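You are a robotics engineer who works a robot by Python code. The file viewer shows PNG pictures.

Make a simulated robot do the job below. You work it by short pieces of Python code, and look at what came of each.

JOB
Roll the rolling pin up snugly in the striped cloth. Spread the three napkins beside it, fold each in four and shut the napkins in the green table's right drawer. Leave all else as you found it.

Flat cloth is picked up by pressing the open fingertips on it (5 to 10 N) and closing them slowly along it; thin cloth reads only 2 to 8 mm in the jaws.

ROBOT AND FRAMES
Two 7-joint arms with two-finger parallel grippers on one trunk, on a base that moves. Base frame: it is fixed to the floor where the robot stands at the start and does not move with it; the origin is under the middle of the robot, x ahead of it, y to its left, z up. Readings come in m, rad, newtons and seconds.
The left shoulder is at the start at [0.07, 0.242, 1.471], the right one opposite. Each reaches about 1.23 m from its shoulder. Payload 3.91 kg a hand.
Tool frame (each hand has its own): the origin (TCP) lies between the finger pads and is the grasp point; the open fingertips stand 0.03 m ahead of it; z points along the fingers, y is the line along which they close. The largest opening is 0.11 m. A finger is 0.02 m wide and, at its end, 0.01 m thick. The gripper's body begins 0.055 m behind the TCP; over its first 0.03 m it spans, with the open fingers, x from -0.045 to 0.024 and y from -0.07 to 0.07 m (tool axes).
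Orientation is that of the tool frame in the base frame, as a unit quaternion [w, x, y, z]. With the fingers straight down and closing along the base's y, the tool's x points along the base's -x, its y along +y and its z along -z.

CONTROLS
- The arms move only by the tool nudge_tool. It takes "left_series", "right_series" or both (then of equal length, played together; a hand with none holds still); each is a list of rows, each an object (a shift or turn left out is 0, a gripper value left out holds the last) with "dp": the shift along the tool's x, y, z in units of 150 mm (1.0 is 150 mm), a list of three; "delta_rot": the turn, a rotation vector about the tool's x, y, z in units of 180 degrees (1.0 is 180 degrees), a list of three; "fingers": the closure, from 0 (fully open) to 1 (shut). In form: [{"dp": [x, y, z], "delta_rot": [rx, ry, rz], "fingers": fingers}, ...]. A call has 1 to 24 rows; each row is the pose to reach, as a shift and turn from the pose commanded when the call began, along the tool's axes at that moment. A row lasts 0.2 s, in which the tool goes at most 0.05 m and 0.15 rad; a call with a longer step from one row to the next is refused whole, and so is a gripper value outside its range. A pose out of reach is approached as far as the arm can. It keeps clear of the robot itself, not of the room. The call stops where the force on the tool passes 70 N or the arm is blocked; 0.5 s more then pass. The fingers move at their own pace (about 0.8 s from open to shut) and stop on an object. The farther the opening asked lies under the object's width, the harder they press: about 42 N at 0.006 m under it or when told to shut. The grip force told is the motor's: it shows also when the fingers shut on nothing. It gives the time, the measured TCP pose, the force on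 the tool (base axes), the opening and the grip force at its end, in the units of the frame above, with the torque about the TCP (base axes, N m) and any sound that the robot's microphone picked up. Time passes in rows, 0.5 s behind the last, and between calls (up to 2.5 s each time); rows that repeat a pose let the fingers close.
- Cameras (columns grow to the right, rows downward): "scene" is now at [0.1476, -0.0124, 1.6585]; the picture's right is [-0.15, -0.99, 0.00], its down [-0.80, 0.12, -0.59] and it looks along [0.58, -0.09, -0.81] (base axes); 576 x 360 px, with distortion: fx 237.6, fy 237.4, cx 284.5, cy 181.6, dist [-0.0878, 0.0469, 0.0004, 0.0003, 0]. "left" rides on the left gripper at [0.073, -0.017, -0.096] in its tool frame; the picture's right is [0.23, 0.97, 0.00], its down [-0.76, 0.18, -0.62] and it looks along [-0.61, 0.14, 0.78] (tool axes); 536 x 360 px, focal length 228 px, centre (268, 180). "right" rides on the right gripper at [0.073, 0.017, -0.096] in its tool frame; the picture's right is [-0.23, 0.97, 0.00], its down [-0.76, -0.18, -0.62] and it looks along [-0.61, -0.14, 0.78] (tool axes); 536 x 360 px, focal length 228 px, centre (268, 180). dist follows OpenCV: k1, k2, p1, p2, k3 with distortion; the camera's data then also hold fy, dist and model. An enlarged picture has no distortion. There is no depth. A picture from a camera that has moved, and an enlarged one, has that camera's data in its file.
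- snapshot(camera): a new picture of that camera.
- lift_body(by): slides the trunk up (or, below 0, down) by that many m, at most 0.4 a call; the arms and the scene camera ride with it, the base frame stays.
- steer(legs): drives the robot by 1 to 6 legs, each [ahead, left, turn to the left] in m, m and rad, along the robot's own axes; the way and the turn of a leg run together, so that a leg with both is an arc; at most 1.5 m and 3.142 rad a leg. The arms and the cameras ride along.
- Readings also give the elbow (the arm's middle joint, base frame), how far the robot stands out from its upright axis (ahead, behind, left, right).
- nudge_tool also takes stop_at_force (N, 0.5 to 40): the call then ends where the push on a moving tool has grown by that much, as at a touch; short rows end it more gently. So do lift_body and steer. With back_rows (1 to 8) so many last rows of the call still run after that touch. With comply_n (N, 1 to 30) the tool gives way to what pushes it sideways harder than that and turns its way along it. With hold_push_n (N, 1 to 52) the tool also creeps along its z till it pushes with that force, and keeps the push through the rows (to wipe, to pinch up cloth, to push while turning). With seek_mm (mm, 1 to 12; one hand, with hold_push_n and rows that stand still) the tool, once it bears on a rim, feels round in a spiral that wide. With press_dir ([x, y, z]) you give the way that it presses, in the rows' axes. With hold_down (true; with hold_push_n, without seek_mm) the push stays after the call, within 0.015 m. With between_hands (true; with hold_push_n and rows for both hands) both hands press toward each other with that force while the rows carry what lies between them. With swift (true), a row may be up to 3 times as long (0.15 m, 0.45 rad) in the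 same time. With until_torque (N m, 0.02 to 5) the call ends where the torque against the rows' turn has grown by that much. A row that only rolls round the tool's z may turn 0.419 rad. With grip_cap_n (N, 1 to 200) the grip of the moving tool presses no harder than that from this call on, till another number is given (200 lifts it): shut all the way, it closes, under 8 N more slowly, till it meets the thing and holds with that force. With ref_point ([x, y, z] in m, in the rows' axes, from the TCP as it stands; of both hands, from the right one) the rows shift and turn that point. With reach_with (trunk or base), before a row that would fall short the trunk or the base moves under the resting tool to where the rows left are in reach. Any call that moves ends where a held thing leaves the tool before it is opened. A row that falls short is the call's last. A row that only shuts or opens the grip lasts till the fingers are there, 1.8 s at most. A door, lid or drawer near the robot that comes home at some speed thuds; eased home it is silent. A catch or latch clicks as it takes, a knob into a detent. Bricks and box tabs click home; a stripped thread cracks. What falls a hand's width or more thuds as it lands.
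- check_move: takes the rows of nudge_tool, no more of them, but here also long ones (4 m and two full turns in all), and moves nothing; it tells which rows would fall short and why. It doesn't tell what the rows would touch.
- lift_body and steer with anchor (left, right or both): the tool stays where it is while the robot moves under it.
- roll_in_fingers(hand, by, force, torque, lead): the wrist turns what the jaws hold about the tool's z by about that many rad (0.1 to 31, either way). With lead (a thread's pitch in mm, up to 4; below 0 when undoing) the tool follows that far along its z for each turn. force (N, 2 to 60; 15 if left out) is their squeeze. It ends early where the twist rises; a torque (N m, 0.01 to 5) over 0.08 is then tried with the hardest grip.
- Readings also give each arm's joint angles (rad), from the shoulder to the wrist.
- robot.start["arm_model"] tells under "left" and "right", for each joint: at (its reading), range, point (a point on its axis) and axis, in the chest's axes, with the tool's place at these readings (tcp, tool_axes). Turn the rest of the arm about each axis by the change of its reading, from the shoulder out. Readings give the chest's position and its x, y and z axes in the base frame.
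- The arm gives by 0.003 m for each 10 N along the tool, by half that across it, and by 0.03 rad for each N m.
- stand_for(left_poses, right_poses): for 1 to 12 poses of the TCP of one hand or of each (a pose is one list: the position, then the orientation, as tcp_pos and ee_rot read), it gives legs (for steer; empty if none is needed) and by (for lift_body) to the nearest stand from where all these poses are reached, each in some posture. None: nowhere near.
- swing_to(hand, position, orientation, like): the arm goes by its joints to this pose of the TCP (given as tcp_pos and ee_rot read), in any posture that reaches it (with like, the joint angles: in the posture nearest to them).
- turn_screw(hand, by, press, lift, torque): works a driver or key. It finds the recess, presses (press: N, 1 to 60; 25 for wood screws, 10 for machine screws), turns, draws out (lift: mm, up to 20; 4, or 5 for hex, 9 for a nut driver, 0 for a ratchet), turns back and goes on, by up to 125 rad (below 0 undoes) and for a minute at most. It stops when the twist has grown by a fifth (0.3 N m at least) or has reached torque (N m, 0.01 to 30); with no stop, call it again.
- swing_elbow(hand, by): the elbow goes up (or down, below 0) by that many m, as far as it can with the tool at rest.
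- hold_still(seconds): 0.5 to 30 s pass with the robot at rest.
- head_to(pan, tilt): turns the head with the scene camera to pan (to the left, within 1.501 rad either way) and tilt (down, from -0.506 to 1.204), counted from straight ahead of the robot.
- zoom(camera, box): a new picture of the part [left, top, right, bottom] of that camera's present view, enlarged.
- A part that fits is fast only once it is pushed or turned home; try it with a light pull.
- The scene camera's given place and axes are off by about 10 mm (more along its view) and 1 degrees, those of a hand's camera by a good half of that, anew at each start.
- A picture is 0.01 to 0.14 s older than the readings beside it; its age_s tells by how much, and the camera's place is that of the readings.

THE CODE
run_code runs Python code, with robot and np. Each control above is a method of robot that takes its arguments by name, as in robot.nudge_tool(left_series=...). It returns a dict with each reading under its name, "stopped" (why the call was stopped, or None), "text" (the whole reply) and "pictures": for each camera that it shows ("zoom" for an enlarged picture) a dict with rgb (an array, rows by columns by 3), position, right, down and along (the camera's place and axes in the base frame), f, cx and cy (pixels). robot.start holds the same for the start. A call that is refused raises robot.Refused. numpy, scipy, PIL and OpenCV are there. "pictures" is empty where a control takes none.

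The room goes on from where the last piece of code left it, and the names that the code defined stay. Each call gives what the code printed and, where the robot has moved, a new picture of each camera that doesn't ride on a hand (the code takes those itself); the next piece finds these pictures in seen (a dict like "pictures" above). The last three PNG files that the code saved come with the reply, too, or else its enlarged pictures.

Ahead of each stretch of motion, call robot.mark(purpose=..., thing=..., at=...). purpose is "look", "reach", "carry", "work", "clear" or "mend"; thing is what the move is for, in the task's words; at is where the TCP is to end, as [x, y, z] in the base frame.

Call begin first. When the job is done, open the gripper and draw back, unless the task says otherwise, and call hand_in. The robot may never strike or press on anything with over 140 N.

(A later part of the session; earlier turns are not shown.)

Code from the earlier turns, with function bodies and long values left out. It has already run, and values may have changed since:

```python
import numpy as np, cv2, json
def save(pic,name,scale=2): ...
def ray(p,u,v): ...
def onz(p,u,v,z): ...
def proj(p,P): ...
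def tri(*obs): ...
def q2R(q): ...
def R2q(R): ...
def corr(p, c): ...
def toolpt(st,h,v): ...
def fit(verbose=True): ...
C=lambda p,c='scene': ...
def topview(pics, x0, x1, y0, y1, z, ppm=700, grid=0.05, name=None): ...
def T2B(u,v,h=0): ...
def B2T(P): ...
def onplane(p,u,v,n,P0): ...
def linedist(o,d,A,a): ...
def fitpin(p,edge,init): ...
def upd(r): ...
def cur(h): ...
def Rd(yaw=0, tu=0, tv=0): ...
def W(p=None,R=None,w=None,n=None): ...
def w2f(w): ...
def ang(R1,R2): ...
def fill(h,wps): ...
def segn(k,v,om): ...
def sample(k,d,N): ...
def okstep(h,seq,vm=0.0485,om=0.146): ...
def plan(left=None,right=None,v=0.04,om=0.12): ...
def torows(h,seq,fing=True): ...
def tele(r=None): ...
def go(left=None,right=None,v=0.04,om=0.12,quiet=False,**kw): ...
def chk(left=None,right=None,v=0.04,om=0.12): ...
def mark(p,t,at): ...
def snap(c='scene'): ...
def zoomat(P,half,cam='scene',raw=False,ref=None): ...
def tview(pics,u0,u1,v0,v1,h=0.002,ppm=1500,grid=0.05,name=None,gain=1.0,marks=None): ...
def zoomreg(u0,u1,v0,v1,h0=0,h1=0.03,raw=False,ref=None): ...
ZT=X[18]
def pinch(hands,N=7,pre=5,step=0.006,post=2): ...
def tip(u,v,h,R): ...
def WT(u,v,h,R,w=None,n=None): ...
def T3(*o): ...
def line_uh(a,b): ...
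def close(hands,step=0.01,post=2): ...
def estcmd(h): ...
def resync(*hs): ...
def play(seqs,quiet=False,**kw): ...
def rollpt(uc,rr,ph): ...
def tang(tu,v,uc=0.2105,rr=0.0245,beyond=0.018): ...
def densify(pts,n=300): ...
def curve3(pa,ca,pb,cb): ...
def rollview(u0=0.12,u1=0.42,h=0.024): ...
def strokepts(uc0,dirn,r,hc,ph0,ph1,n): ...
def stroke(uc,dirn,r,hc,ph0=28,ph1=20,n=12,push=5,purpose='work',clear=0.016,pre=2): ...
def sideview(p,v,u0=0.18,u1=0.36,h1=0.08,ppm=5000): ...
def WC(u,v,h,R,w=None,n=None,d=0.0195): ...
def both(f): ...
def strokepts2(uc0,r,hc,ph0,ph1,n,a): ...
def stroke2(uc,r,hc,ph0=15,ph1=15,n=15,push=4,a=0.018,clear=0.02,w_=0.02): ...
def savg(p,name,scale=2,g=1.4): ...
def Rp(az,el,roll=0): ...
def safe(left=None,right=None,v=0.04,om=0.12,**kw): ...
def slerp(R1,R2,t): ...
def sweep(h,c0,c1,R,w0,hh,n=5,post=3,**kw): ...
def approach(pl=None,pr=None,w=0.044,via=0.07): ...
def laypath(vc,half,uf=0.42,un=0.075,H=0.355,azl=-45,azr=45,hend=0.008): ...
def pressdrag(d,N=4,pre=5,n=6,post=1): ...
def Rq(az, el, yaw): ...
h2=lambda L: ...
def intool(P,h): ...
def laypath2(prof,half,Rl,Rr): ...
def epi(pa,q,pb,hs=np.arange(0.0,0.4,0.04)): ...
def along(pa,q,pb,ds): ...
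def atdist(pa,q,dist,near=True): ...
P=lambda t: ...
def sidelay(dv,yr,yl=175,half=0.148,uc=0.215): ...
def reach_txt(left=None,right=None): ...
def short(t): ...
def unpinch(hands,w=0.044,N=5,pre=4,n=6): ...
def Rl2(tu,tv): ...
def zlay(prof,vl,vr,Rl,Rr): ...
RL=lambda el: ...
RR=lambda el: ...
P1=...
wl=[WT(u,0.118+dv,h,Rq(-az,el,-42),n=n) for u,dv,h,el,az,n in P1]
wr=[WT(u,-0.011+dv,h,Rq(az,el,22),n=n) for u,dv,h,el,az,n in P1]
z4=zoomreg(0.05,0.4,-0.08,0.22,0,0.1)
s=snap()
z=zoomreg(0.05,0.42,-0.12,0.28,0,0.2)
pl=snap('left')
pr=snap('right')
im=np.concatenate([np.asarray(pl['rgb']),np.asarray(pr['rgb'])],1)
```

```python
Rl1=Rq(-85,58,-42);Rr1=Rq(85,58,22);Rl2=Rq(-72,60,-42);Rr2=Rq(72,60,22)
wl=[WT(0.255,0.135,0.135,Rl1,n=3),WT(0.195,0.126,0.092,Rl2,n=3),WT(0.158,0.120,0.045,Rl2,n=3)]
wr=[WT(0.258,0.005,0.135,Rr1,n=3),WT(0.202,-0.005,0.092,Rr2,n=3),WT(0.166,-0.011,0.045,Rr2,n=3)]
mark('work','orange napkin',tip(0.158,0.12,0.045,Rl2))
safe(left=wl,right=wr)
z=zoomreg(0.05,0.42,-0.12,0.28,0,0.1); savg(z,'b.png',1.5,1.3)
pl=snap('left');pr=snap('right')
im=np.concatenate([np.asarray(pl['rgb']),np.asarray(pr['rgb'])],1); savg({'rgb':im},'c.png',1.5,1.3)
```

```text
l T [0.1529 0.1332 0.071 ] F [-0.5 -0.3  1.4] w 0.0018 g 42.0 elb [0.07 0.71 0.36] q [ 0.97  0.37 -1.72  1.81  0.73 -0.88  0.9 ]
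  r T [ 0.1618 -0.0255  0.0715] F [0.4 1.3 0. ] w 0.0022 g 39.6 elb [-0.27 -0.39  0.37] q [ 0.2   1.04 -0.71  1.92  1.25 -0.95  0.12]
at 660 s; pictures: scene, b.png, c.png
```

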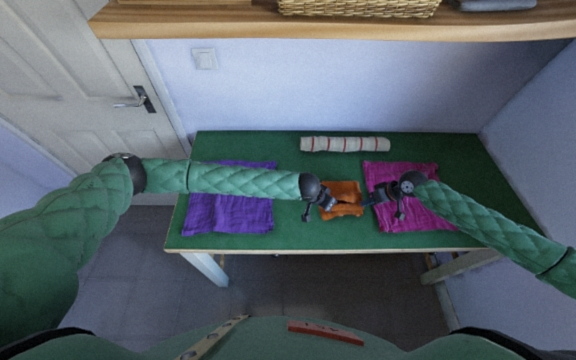

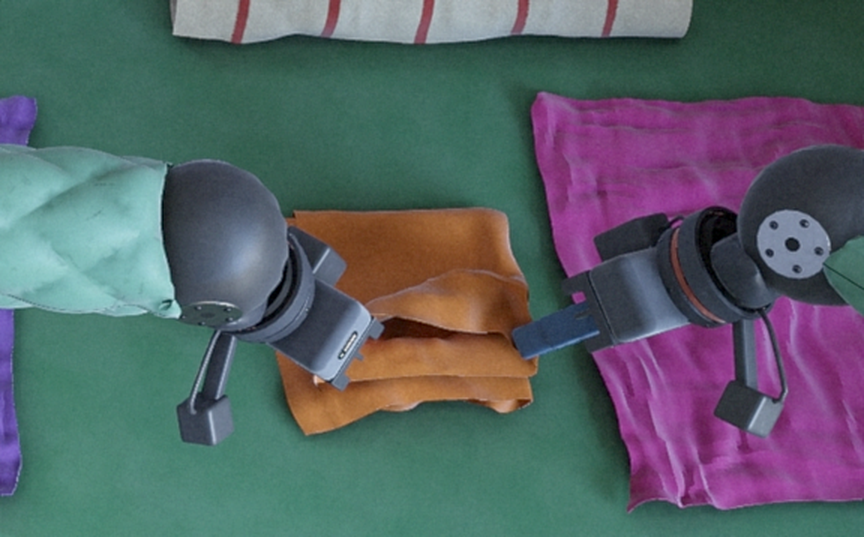

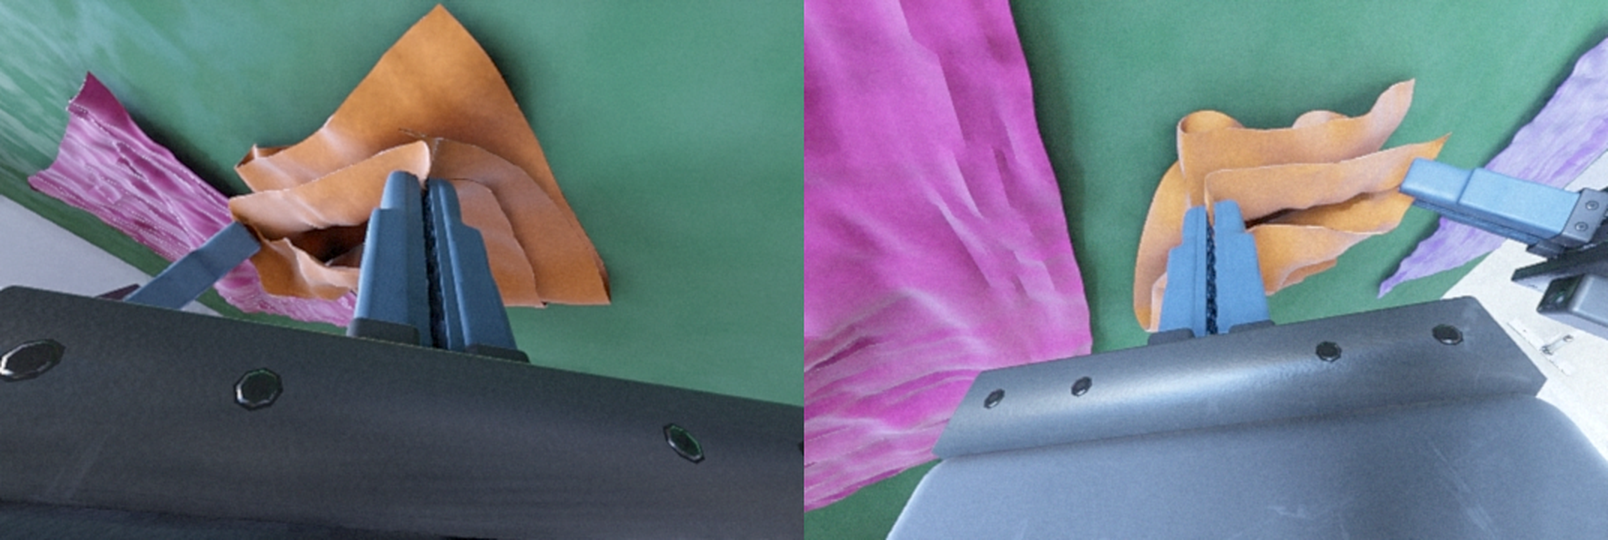

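```python
PL=C(pl,'left');PR=C(pr,'right')
f=lambda x,y:(x/1.5,y/1.5)
g=lambda x,y:((x-804)/1.5,y/1.5)
print('bottom L corner',T3((z,*f(305,435)),(PL,*f(440,4)),(PR,*g(1412,79))))
print('bottom R corner',T3((z,*f(532,403)),(PL,*f(236,166)),(PR,*g(1180,120))))
print('held lower L corner',T3((z,*f(315,379)),(PL,*f(402,130)),(PR,*g(1450,134))))
print('held lower R corner',T3((z,*f(536,374)),(PL,*f(231,202)),(PR,*g(1209,172))))
for nm,xy,h in [('fold L',(295,211),0.01),('fold R',(505,212),0.015),('arch top',(470,271),0.04),('top edge mid',(450,330),0.05)]:
    print(nm,np.round(B2T(onz(z,*f(*xy),ZT+h)),3))
```

```text
bottom L corner (array([0.1179, 0.1363, 0.0037]), [0.001, 0.0011, 0.0019])
bottom R corner (array([ 0.1362, -0.0182,  0.0126]), [0.0004, 0.0012, 0.0014])
held lower L corner (array([0.133 , 0.1329, 0.0459]), [0.0045, 0.0038, 0.0011])
held lower R corner (array([ 0.1461, -0.0148,  0.0357]), [0.0016, 0.0011, 0.0012])
fold L [0.296 0.128 0.01 ]
fold R [ 0.292 -0.028  0.015]
arch top [0.225 0.016 0.04 ]
top edge mid [0.172 0.041 0.05 ]
at 660 s; pictures: none, as the robot has not moved
```

```python
mark('work','orange napkin',tip(0.137,0.123,0.019,Rl2))
safe(left=[WT(0.143,0.122,0.03,Rl2,n=2),WT(0.137,0.123,0.019,Rl2,n=2)],right=[WT(0.152,-0.012,0.031,Rr2,n=2),WT(0.147,-0.012,0.021,Rr2,n=2)])
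z=zoomreg(0.05,0.42,-0.12,0.28,0,0.1); savg(z,'b.png',1.5,1.3)
pl=snap('left');pr=snap('right')
im=np.concatenate([np.asarray(pl['rgb']),np.asarray(pr['rgb'])],1); savg({'rgb':im},'c.png',1.5,1.3)
```

```text
l T [0.1328 0.1355 0.0452] F [-0.3 -2.8  1.4] w 0.0018 g 42.1 elb [0.06 0.71 0.34] q [ 0.93  0.37 -1.72  1.8   0.67 -0.86  0.92]
  r T [ 0.1428 -0.0255  0.048 ] F [0.2 3.9 0.1] w 0.0022 g 39.6 elb [-0.28 -0.39  0.37] q [ 0.16  1.04 -0.73  1.92  1.24 -0.9   0.12]
at 661 s; pictures: scene, b.png, c.png
```

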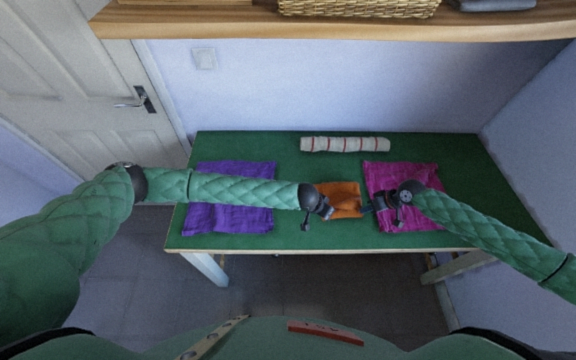

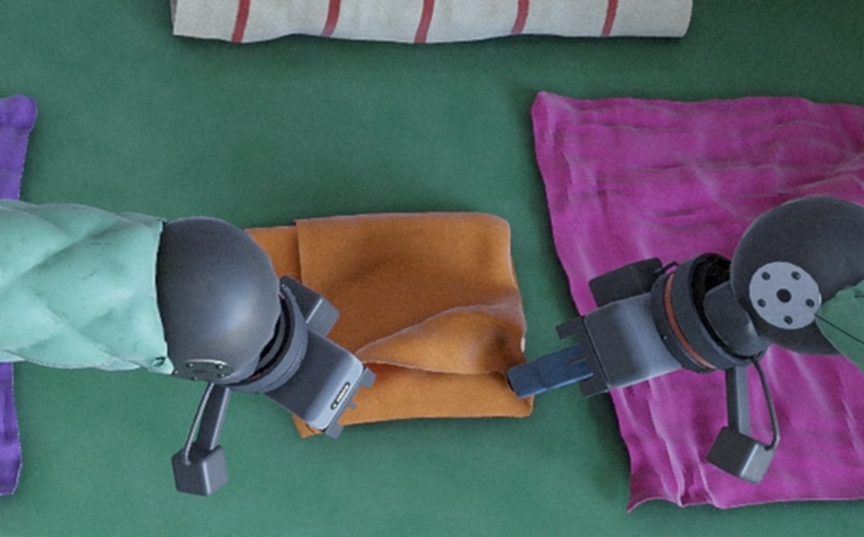

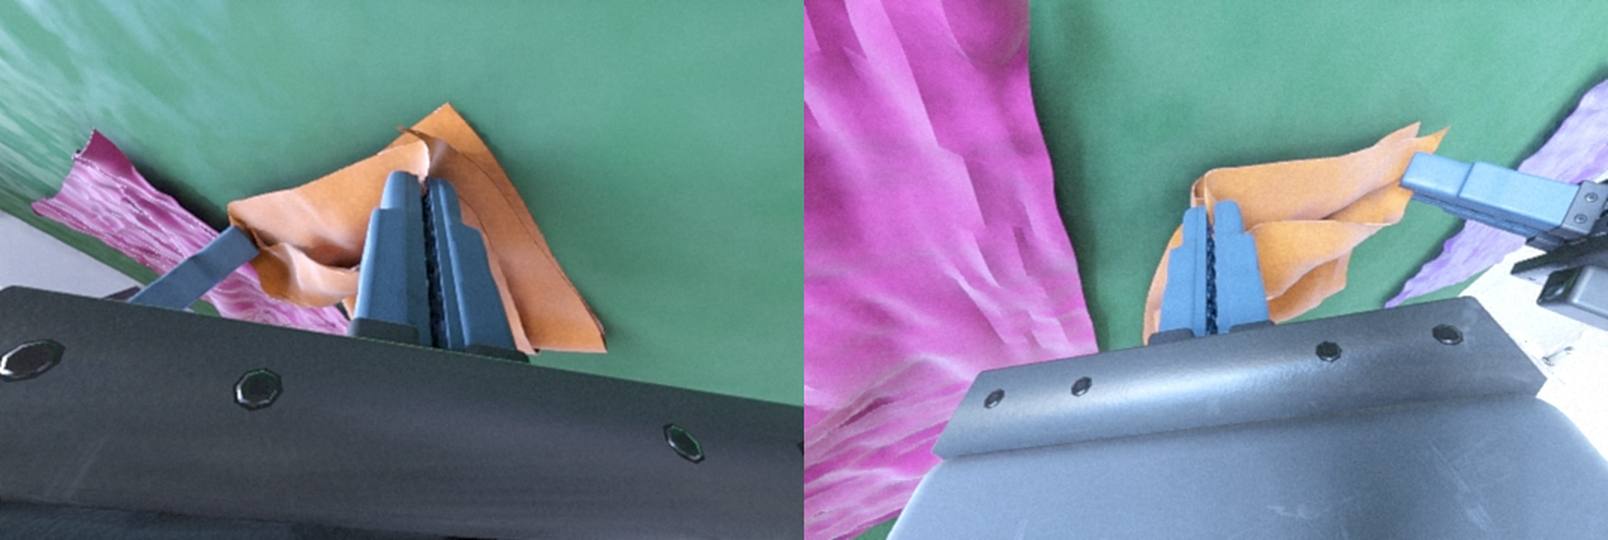

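```python
mark('clear','orange napkin',tip(0.14,0.2,0.12,Rl2))
safe(left=[WT(0.137,0.121,0.019,Rl2,w=0.008,n=2),WT(0.137,0.122,0.021,Rl2,w=0.022,n=2),WT(0.134,0.14,0.05,Rl2,w=0.03,n=2),WT(0.13,0.21,0.13,Rl2,w=0.044,n=3)],
     right=[WT(0.147,-0.011,0.021,Rr2,w=0.008,n=2),WT(0.147,-0.012,0.023,Rr2,w=0.022,n=2),WT(0.144,-0.03,0.052,Rr2,w=0.03,n=2),WT(0.14,-0.07,0.13,Rr2,w=0.044,n=3)])
z=zoomreg(0.05,0.40,-0.10,0.24,0,0.03); savg(z,'b.png',1.5,1.3)
tview([z],0.05,0.38,-0.1,0.25,h=0.008,ppm=2200,name='a.png',gain=1.3)
pl=snap('left');pr=snap('right')
im=np.concatenate([np.asarray(pl['rgb']),np.asarray(pr['rgb'])],1); savg({'rgb':im},'c.png',1.5,1.3)
```

```text
l T [0.1238 0.2256 0.1563] F [-0.7  1.   1.5] w 0.0443 g 0.1 elb [0.06 0.81 0.41] q [ 1.04  0.57 -1.7   2.07  0.77 -0.95  0.92]
  r T [ 0.1359 -0.0846  0.1562] F [ 0.4  0.2 -0.2] w 0.0439 g 0.0 elb [-0.3  -0.44  0.47] q [ 0.15  1.25 -0.63  2.04  1.42 -0.91  0.1 ]
at 664 s; pictures: scene, b.png, a.png, c.png
```

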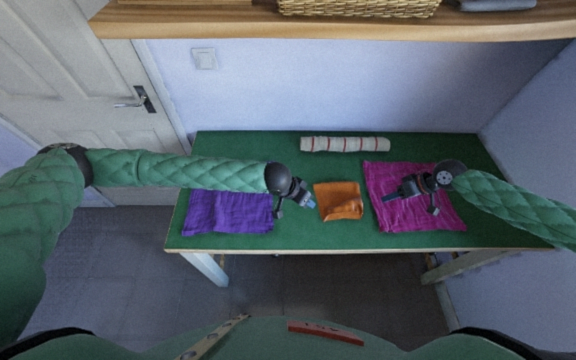

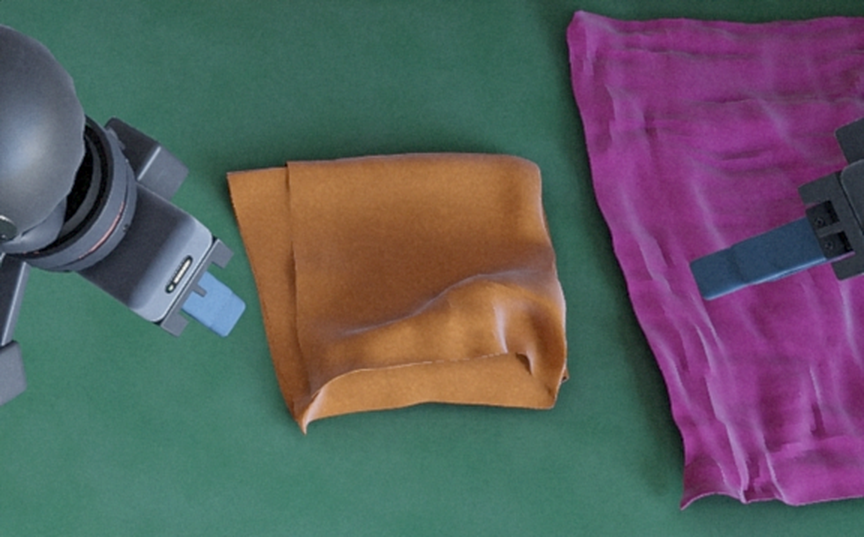

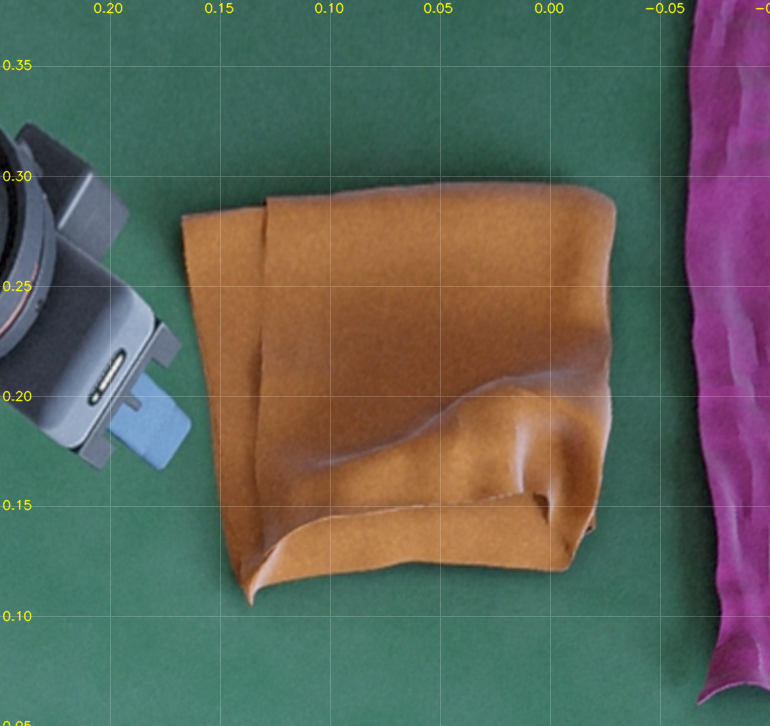

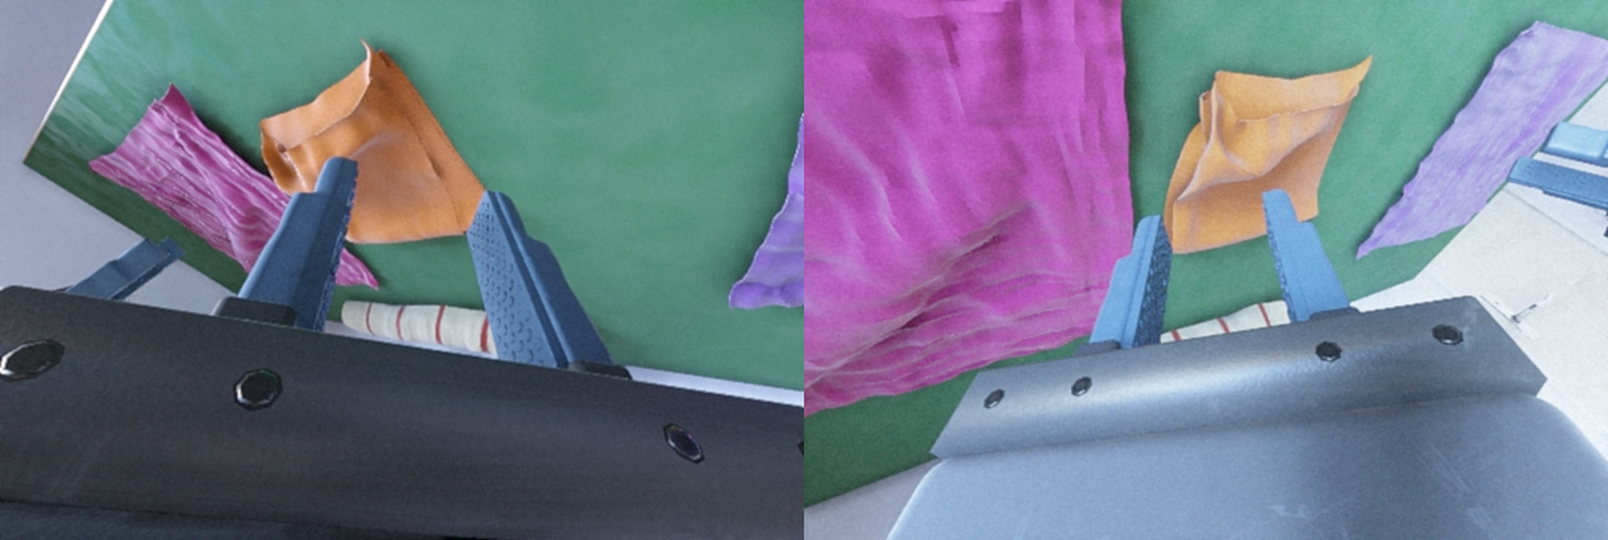

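```python
RL0=Rd(-45);RR0=Rd(45)
wl=[WT(0.28,0.30,0.13,Rq(-60,75,-45)),WT(0.392,0.340,0.05,RL0)]
wr=[WT(0.11,0.12,0.14,Rq(60,75,35)),WT(0.084,0.348,0.05,RR0)]
chk(wl,wr)
RLh=Rq(-45,44,-45);RRh=Rq(0,55,45)
RLm=Rq(-45,60,-45);RRm=Rq(10,62,45)
wl2=wl+[WT(0.392,0.34,0.004,RL0),WT(0.385,0.36,0.18,RLm),WT(0.38,0.38,0.35,RLh),WT(0.38,0.555,0.17,RLm),WT(0.38,0.47,0.12,RLm),WT(0.38,0.39,0.015,Rq(-45,70,-45))]
wr2=wr+[WT(0.084,0.348,0.004,RR0),WT(0.083,0.36,0.18,RRm),WT(0.078,0.38,0.35,RRh),WT(0.078,0.555,0.17,RRm),WT(0.078,0.47,0.12,RRm),WT(0.078,0.39,0.015,Rq(10,70,45))]
chk(wl2,wr2)
z=zoomreg(0.02,0.45,0.28,0.72,0,0.01); savg(z,'b.png',1.5,1.3)
```

```text
12 rows; every row is in reach
43 rows; every row is in reach
at 664 s; pictures: scene, b.png
```

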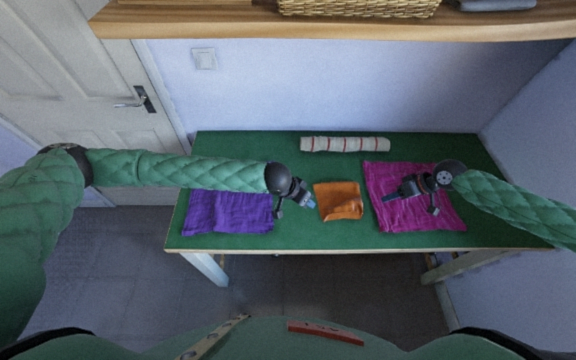

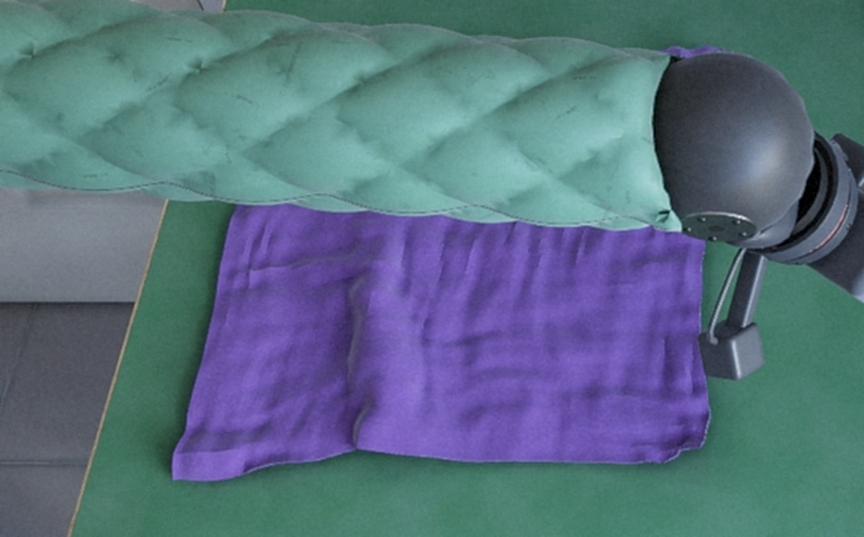

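```python
tele()
RL0=Rd(-45);RR0=Rd(45)
wl=[WT(0.28,0.30,0.13,Rq(-60,75,-45)),WT(0.392,0.340,0.05,RL0)]
wr=[WT(0.11,0.12,0.14,Rq(60,75,35)),WT(0.084,0.348,0.05,RR0)]
mark('reach','purple napkin',tip(0.392,0.34,0.05,RL0))
safe(left=wl,right=wr)
pl=snap('left');pr=snap('right');PL=C(pl,'left');PR=C(pr,'right')
im=np.concatenate([np.asarray(pl['rgb']),np.asarray(pr['rgb'])],1); savg({'rgb':im},'c.png',1.5,1.3)
tview([PL],0.33,0.47,0.27,0.41,h=0.004,ppm=4000,grid=0.02,name='a.png',gain=1.3,marks=[(0.392,0.34)])
tview([PR],0.02,0.16,0.28,0.42,h=0.004,ppm=4000,grid=0.02,name='b.png',gain=1.3,marks=[(0.084,0.348)])
```

```text
l T [0.1238 0.2256 0.1563] F [-0.7  1.   1.5] w 0.0443 g 0.1 elb [0.06 0.81 0.41] q [ 1.04  0.57 -1.7   2.07  0.77 -0.95  0.92]
  r T [ 0.1359 -0.0846  0.1562] F [ 0.4  0.2 -0.2] w 0.0439 g 0.0 elb [-0.3  -0.44  0.47] q [ 0.15  1.25 -0.63  2.04  1.42 -0.91  0.1 ]
  l T [0.3918 0.3408 0.0806] F [-0.2  1.1  1.2] w 0.0443 g 0.0 elb [0.13 0.73 0.48] q [ 1.24  0.4  -1.79  1.38  1.31 -1.18  0.29]
  r T [0.083  0.3475 0.0778] F [ 0.3 -0.1  0.1] w 0.0439 g 0.1 elb [-0.1  -0.12  0.21] q [ 0.5   0.41 -1.19  1.97  0.62 -1.75  0.47]
at 668 s; pictures: scene, c.png, a.png, b.png
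```

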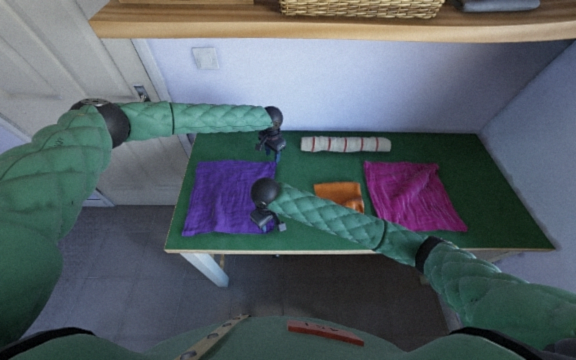

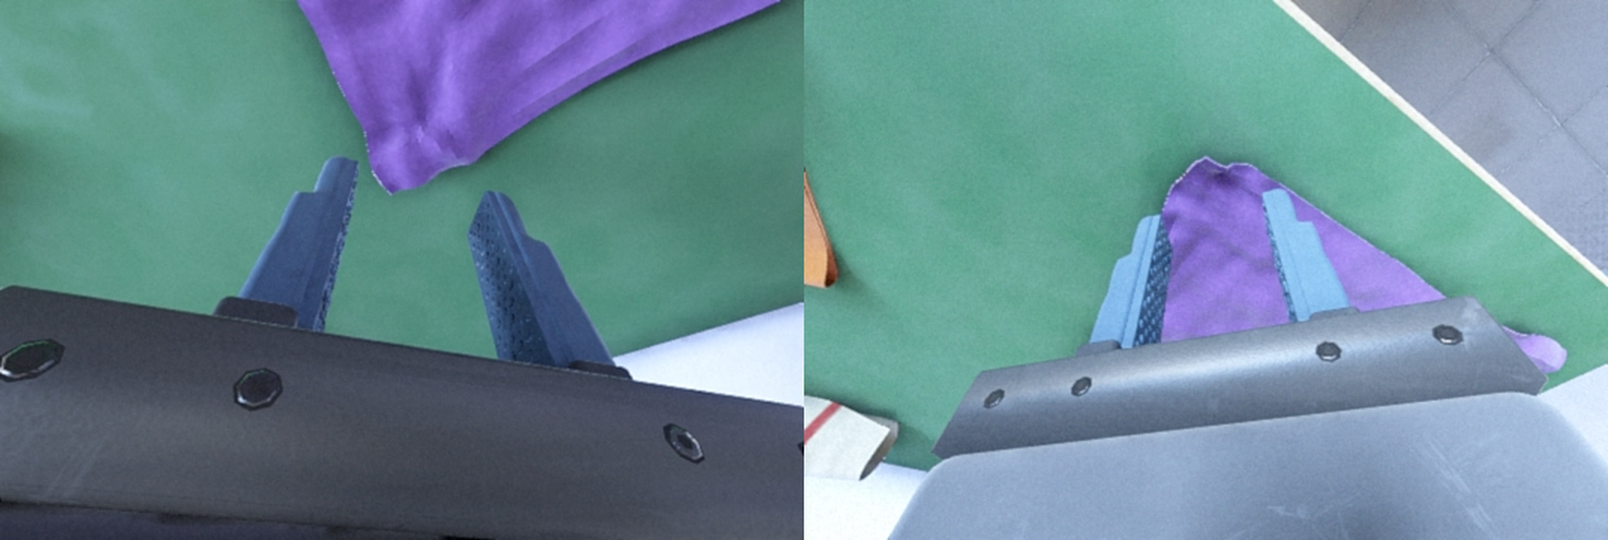

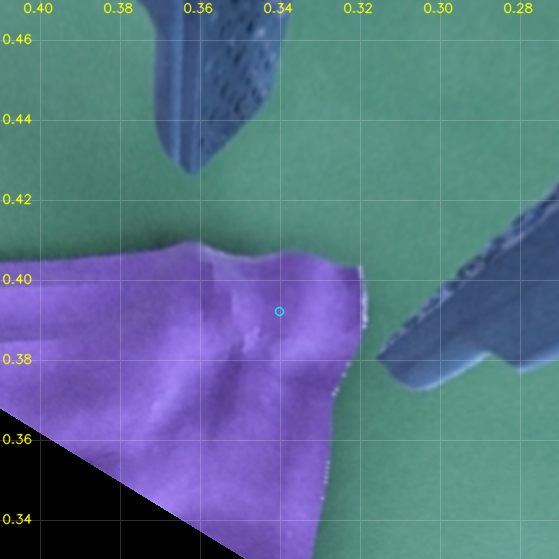

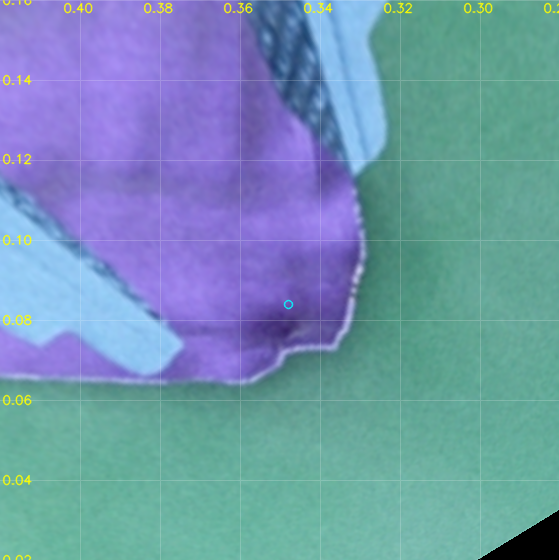

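```python
mark('reach','purple napkin',tip(0.386,0.342,0.004,RL0))
go(left=[WT(0.386,0.342,0.016,RL0,n=2),WT(0.386,0.342,0.005,RL0,n=2)],right=[WT(0.085,0.35,0.016,RR0,n=2),WT(0.085,0.35,0.005,RR0,n=2)])
mark('work','purple napkin',tip(0.386,0.342,0.002,RL0))
pinch(['left','right'],N=6.5)
pl=snap('left');pr=snap('right');PL=C(pl,'left');PR=C(pr,'right')
im=np.concatenate([np.asarray(pl['rgb']),np.asarray(pr['rgb'])],1); savg({'rgb':im},'c.png',1.5,1.3)
```

```text
l T [0.3864 0.3427 0.0364] F [-0.3  0.9  1.2] w 0.0443 g 0.0 elb [0.12 0.72 0.45] q [ 1.19  0.38 -1.8   1.32  1.28 -1.13  0.28]
  r T [0.0849 0.3495 0.0354] F [ 0.2 -0.3  0.2] w 0.0439 g 0.1 elb [-0.11 -0.12  0.21] q [ 0.48  0.4  -1.21  1.9   0.59 -1.68  0.44]
  l T [0.3859 0.3422 0.0316] F [-1.7  0.1  7.9] w 0.0022 g 41.9 elb [0.12 0.71 0.45] q [ 1.18  0.37 -1.8   1.31  1.28 -1.13  0.27]
  r T [0.0858 0.3496 0.0319] F [ 2.4 -0.6  5.7] w 0.0018 g 42.0 elb [-0.11 -0.11  0.21] q [ 0.48  0.4  -1.21  1.89  0.58 -1.67  0.44]
at 674 s; pictures: scene, c.png
```

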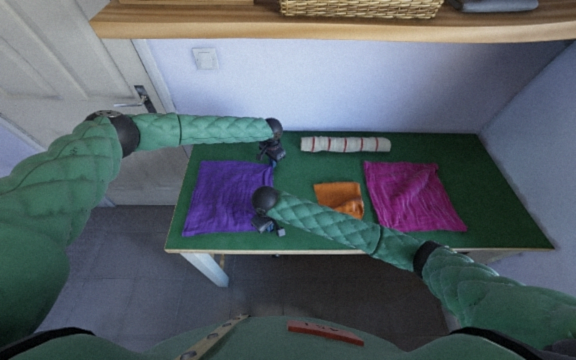

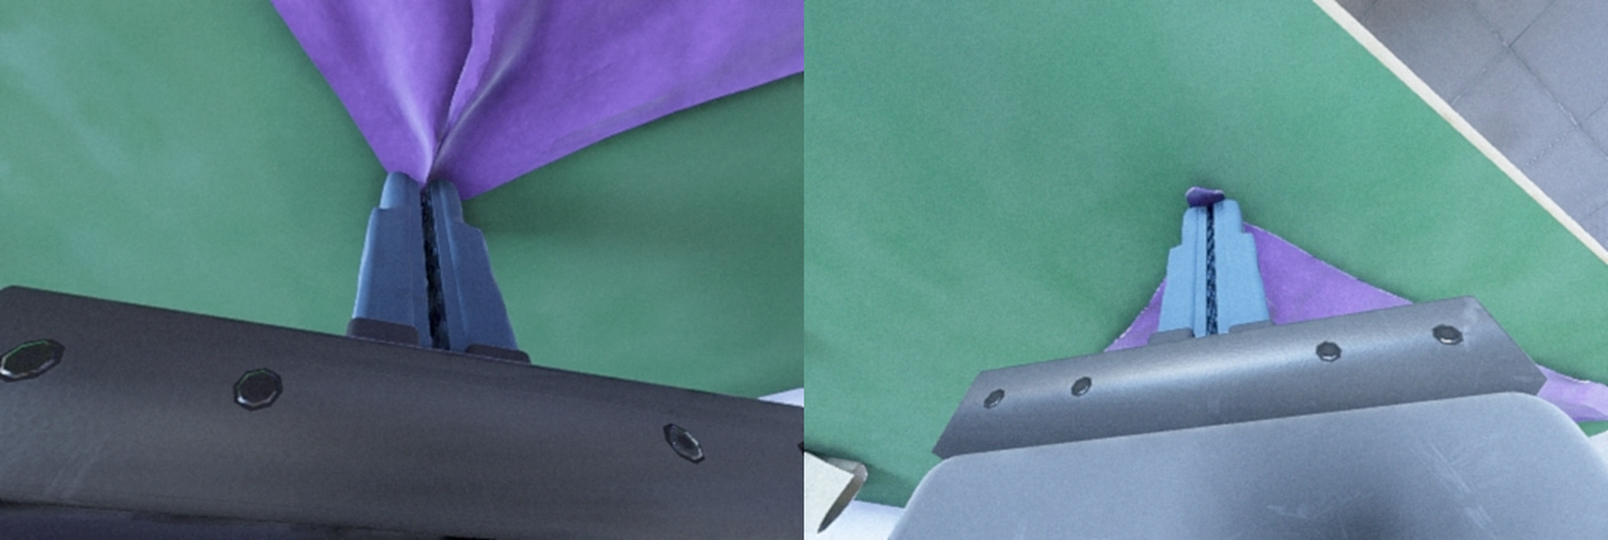

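```python
RLh=Rq(-50,42,-45);RRh=Rq(0,55,45)
RLm=Rq(-50,60,-45);RRm=Rq(0,65,45)
wl=[WT(0.383,0.345,0.03,RL0,n=2),WT(0.374,0.365,0.18,RLm,n=5),WT(0.365,0.36,0.31,RLh,n=4),WT(0.365,0.345,0.358,RLh,n=3)]
wr=[WT(0.086,0.35,0.03,RR0,n=2),WT(0.077,0.365,0.18,RRm,n=5),WT(0.068,0.36,0.31,RRh,n=4),WT(0.068,0.345,0.358,RRh,n=3)]
mark('work','purple napkin',tip(0.365,0.345,0.358,RLh))
safe(left=wl,right=wr)
pl=snap('left');pr=snap('right');PL=C(pl,'left');PR=C(pr,'right')
im=np.concatenate([np.asarray(pl['rgb']),np.asarray(pr['rgb'])],1); savg({'rgb':im},'c.png',1.5,1.3)
z=zoomreg(0.0,0.42,0.2,0.5,0,0.36); savg(z,'b.png',1.5,1.3)
```

```text
l T [0.3492 0.3653 0.3785] F [-3.3  0.9  1.5] w 0.0022 g 41.9 elb [0.03 0.92 0.55] q [ 1.29  0.82 -1.51  2.01  0.97 -0.73  0.58]
  r T [0.0532 0.3471 0.3825] F [ 3.2  0.1 -0.2] w 0.0018 g 42.5 elb [ 0.1  -0.11  0.43] q [ 1.11  0.4  -1.49  2.47  0.59 -2.03  0.98]
at 678 s; pictures: scene, c.png, b.png
```

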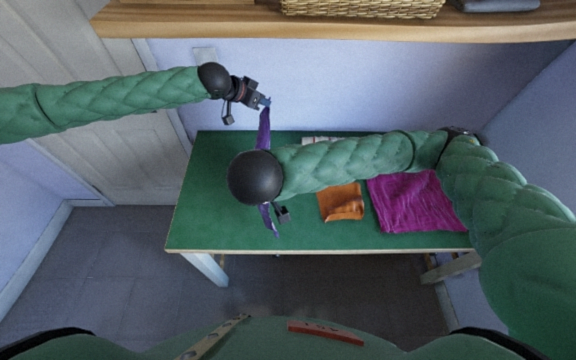

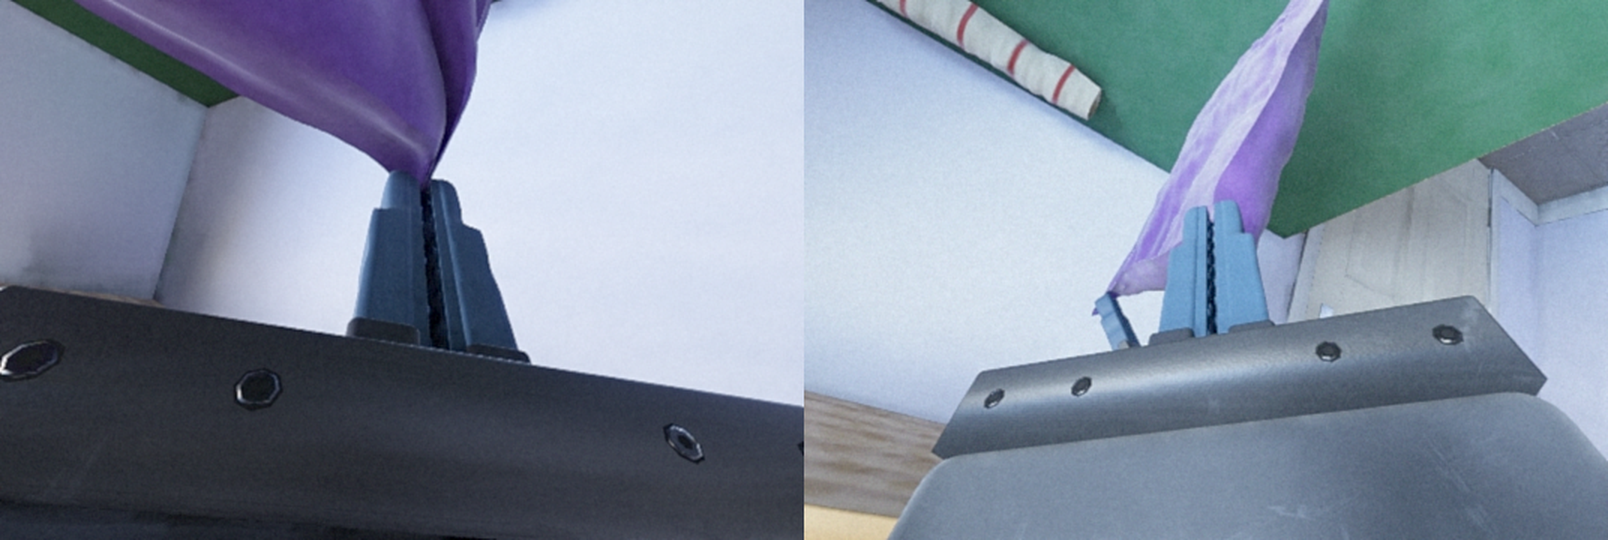

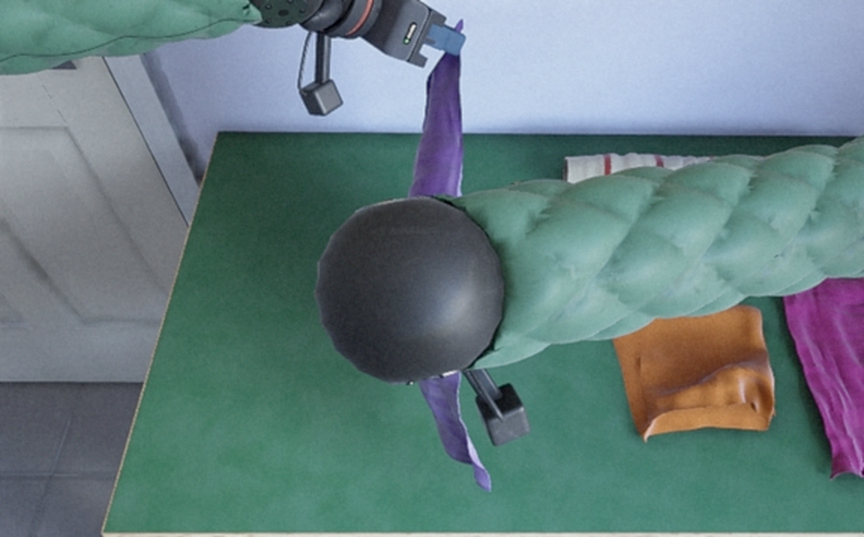

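```python
RLa=Rq(-55,46,-45);RLb=Rq(-55,56,-45);RRa=Rq(10,55,45);RRb=Rq(20,58,45)
prof=[(0.372,0.335,2),(0.415,0.30,2),(0.475,0.245,3),(0.565,0.158,4)]
Ls=[RLh,RLa,Rq(-55,50,-45),RLb];Rs=[Rq(5,54,45),RRa,Rq(15,56,45),RRb]
wl=[WT(0.364,v,h,R,n=n) for (v,h,n),R in zip(prof,Ls)]
wr=[WT(0.070,v,h,R,n=n) for (v,h,n),R in zip(prof,Rs)]
mark('work','purple napkin',tip(0.364,0.565,0.158,RLb))
safe(left=wl,right=wr)
pl=snap('left');pr=snap('right');PL=C(pl,'left');PR=C(pr,'right')
im=np.concatenate([np.asarray(pl['rgb']),np.asarray(pr['rgb'])],1); savg({'rgb':im},'c.png',1.5,1.3)
z=zoomreg(0.0,0.45,0.28,0.62,0,0.16); savg(z,'b.png',1.5,1.3)
```

```text
l T [0.3543 0.579  0.1817] F [-2.7  0.9  1.5] w 0.0022 g 42.0 elb [-0.05  0.99  0.54] q [ 1.22  1.   -1.69  1.78  1.38 -0.61 -0.  ]
  r T [0.0542 0.5592 0.1813] F [ 2.1  0.1 -0.2] w 0.0018 g 42.0 elb [0.09 0.04 0.35] q [ 0.99  0.11 -1.75  2.    0.39 -1.6   1.12]
at 681 s; pictures: scene, c.png, b.png
```

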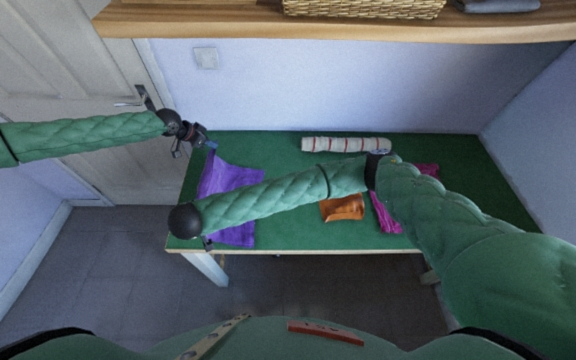

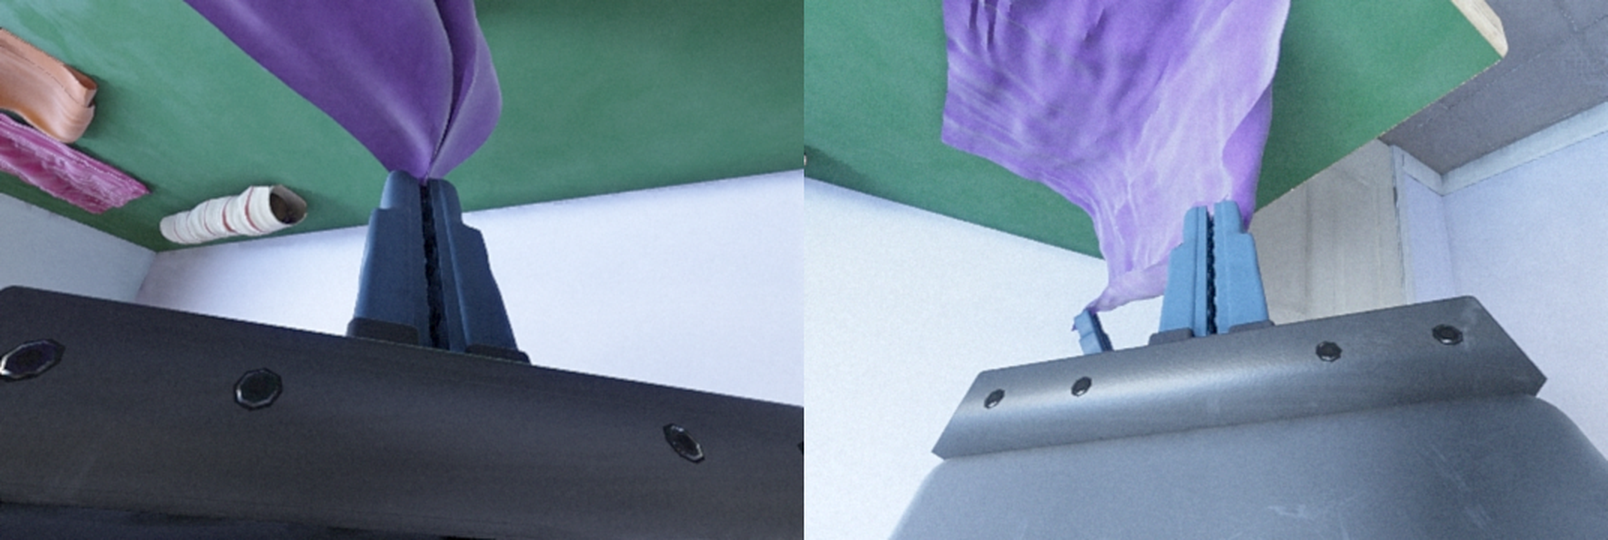

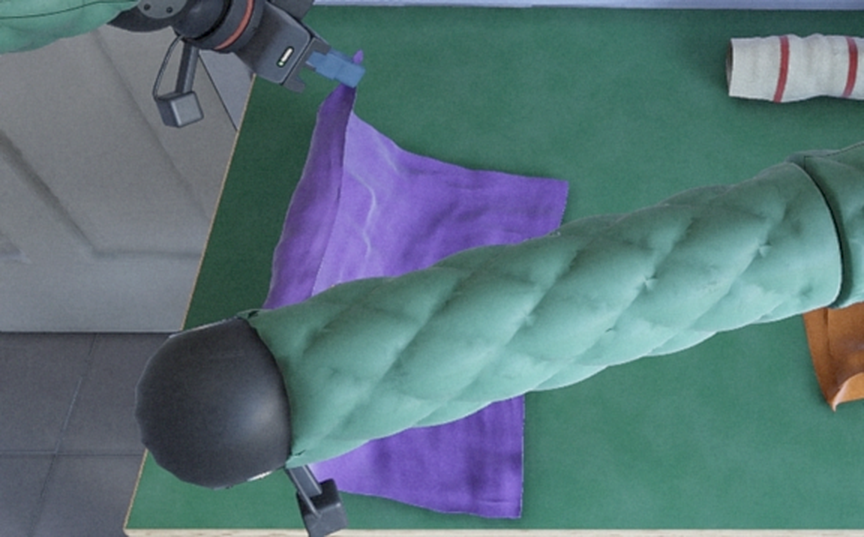

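```python
print('far',T3((z,*f(568,181)),(PR,*g(943,141))))
for nm,xy in [('far',(568,181)),('near',(520,517)),('mid',(523,398)),('mid2',(560,232)),('nearside',(440,508)),('nearside',(345,491)),('farside',(470,170)),('farside',(410,152))]:
    print(nm,np.round(B2T(onz(z,*f(*xy),ZT+0.003)),3))
zz=zoomreg(0.33,0.40,0.53,0.62,0.12,0.2); savg(zz,'b.png',1.5,1.3)
```

```text
far (array([0.3568, 0.3802, 0.0067]), [0.0004, 0.0004])
far [0.359 0.38  0.003]
near [0.012 0.405 0.003]
mid [0.119 0.41  0.003]
mid2 [0.297 0.385 0.003]
nearside [0.02  0.472 0.003]
nearside [0.034 0.553 0.003]
farside [0.372 0.481 0.003]
farside [0.395 0.545 0.003]
at 681 s; pictures: b.png
```

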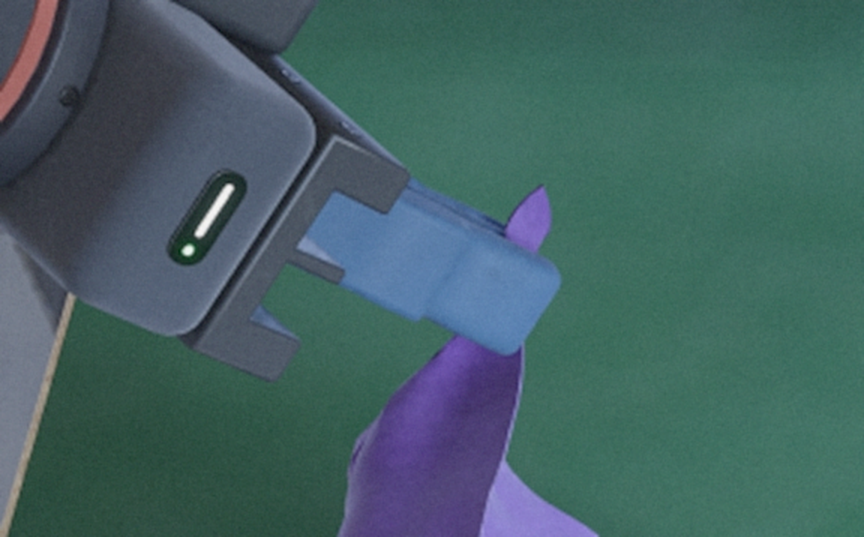

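```python
wl=[WT(0.356,0.505,0.146,Rq(-52,62,-46),n=3),WT(0.346,0.445,0.10,Rq(-50,72,-48),n=3),WT(0.339,0.410,0.05,Rq(-50,82,-50),n=2),WT(0.337,0.400,0.018,Rd(-50),n=2)]
wr=[WT(0.062,0.513,0.146,Rq(20,64,44),n=3),WT(0.052,0.460,0.10,Rq(25,72,42),n=3),WT(0.045,0.430,0.05,Rq(35,82,40),n=2),WT(0.043,0.421,0.018,Rd(40),n=2)]
mark('work','purple napkin',tip(0.337,0.40,0.018,Rd(-50)))
safe(left=wl,right=wr)
pl=snap('left');pr=snap('right');PL=C(pl,'left');PR=C(pr,'right')
im=np.concatenate([np.asarray(pl['rgb']),np.asarray(pr['rgb'])],1); savg({'rgb':im},'c.png',1.5,1.3)
z=zoomreg(0.0,0.42,0.33,0.62,0,0.03); savg(z,'b.png',1.5,1.3)
```

```text
l T [0.3375 0.3986 0.0493] F [-1.5  1.   1.4] w 0.0022 g 42.0 elb [0.1  0.78 0.47] q [ 1.22  0.51 -1.85  1.52  1.25 -1.12  0.26]
  r T [0.0418 0.4198 0.0493] F [1.5 0.1 0. ] w 0.0018 g 42.2 elb [ 0.04 -0.08  0.32] q [ 0.88  0.33 -1.7   1.91  0.83 -1.48  0.95]
at 684 s; pictures: scene, c.png, b.png
```

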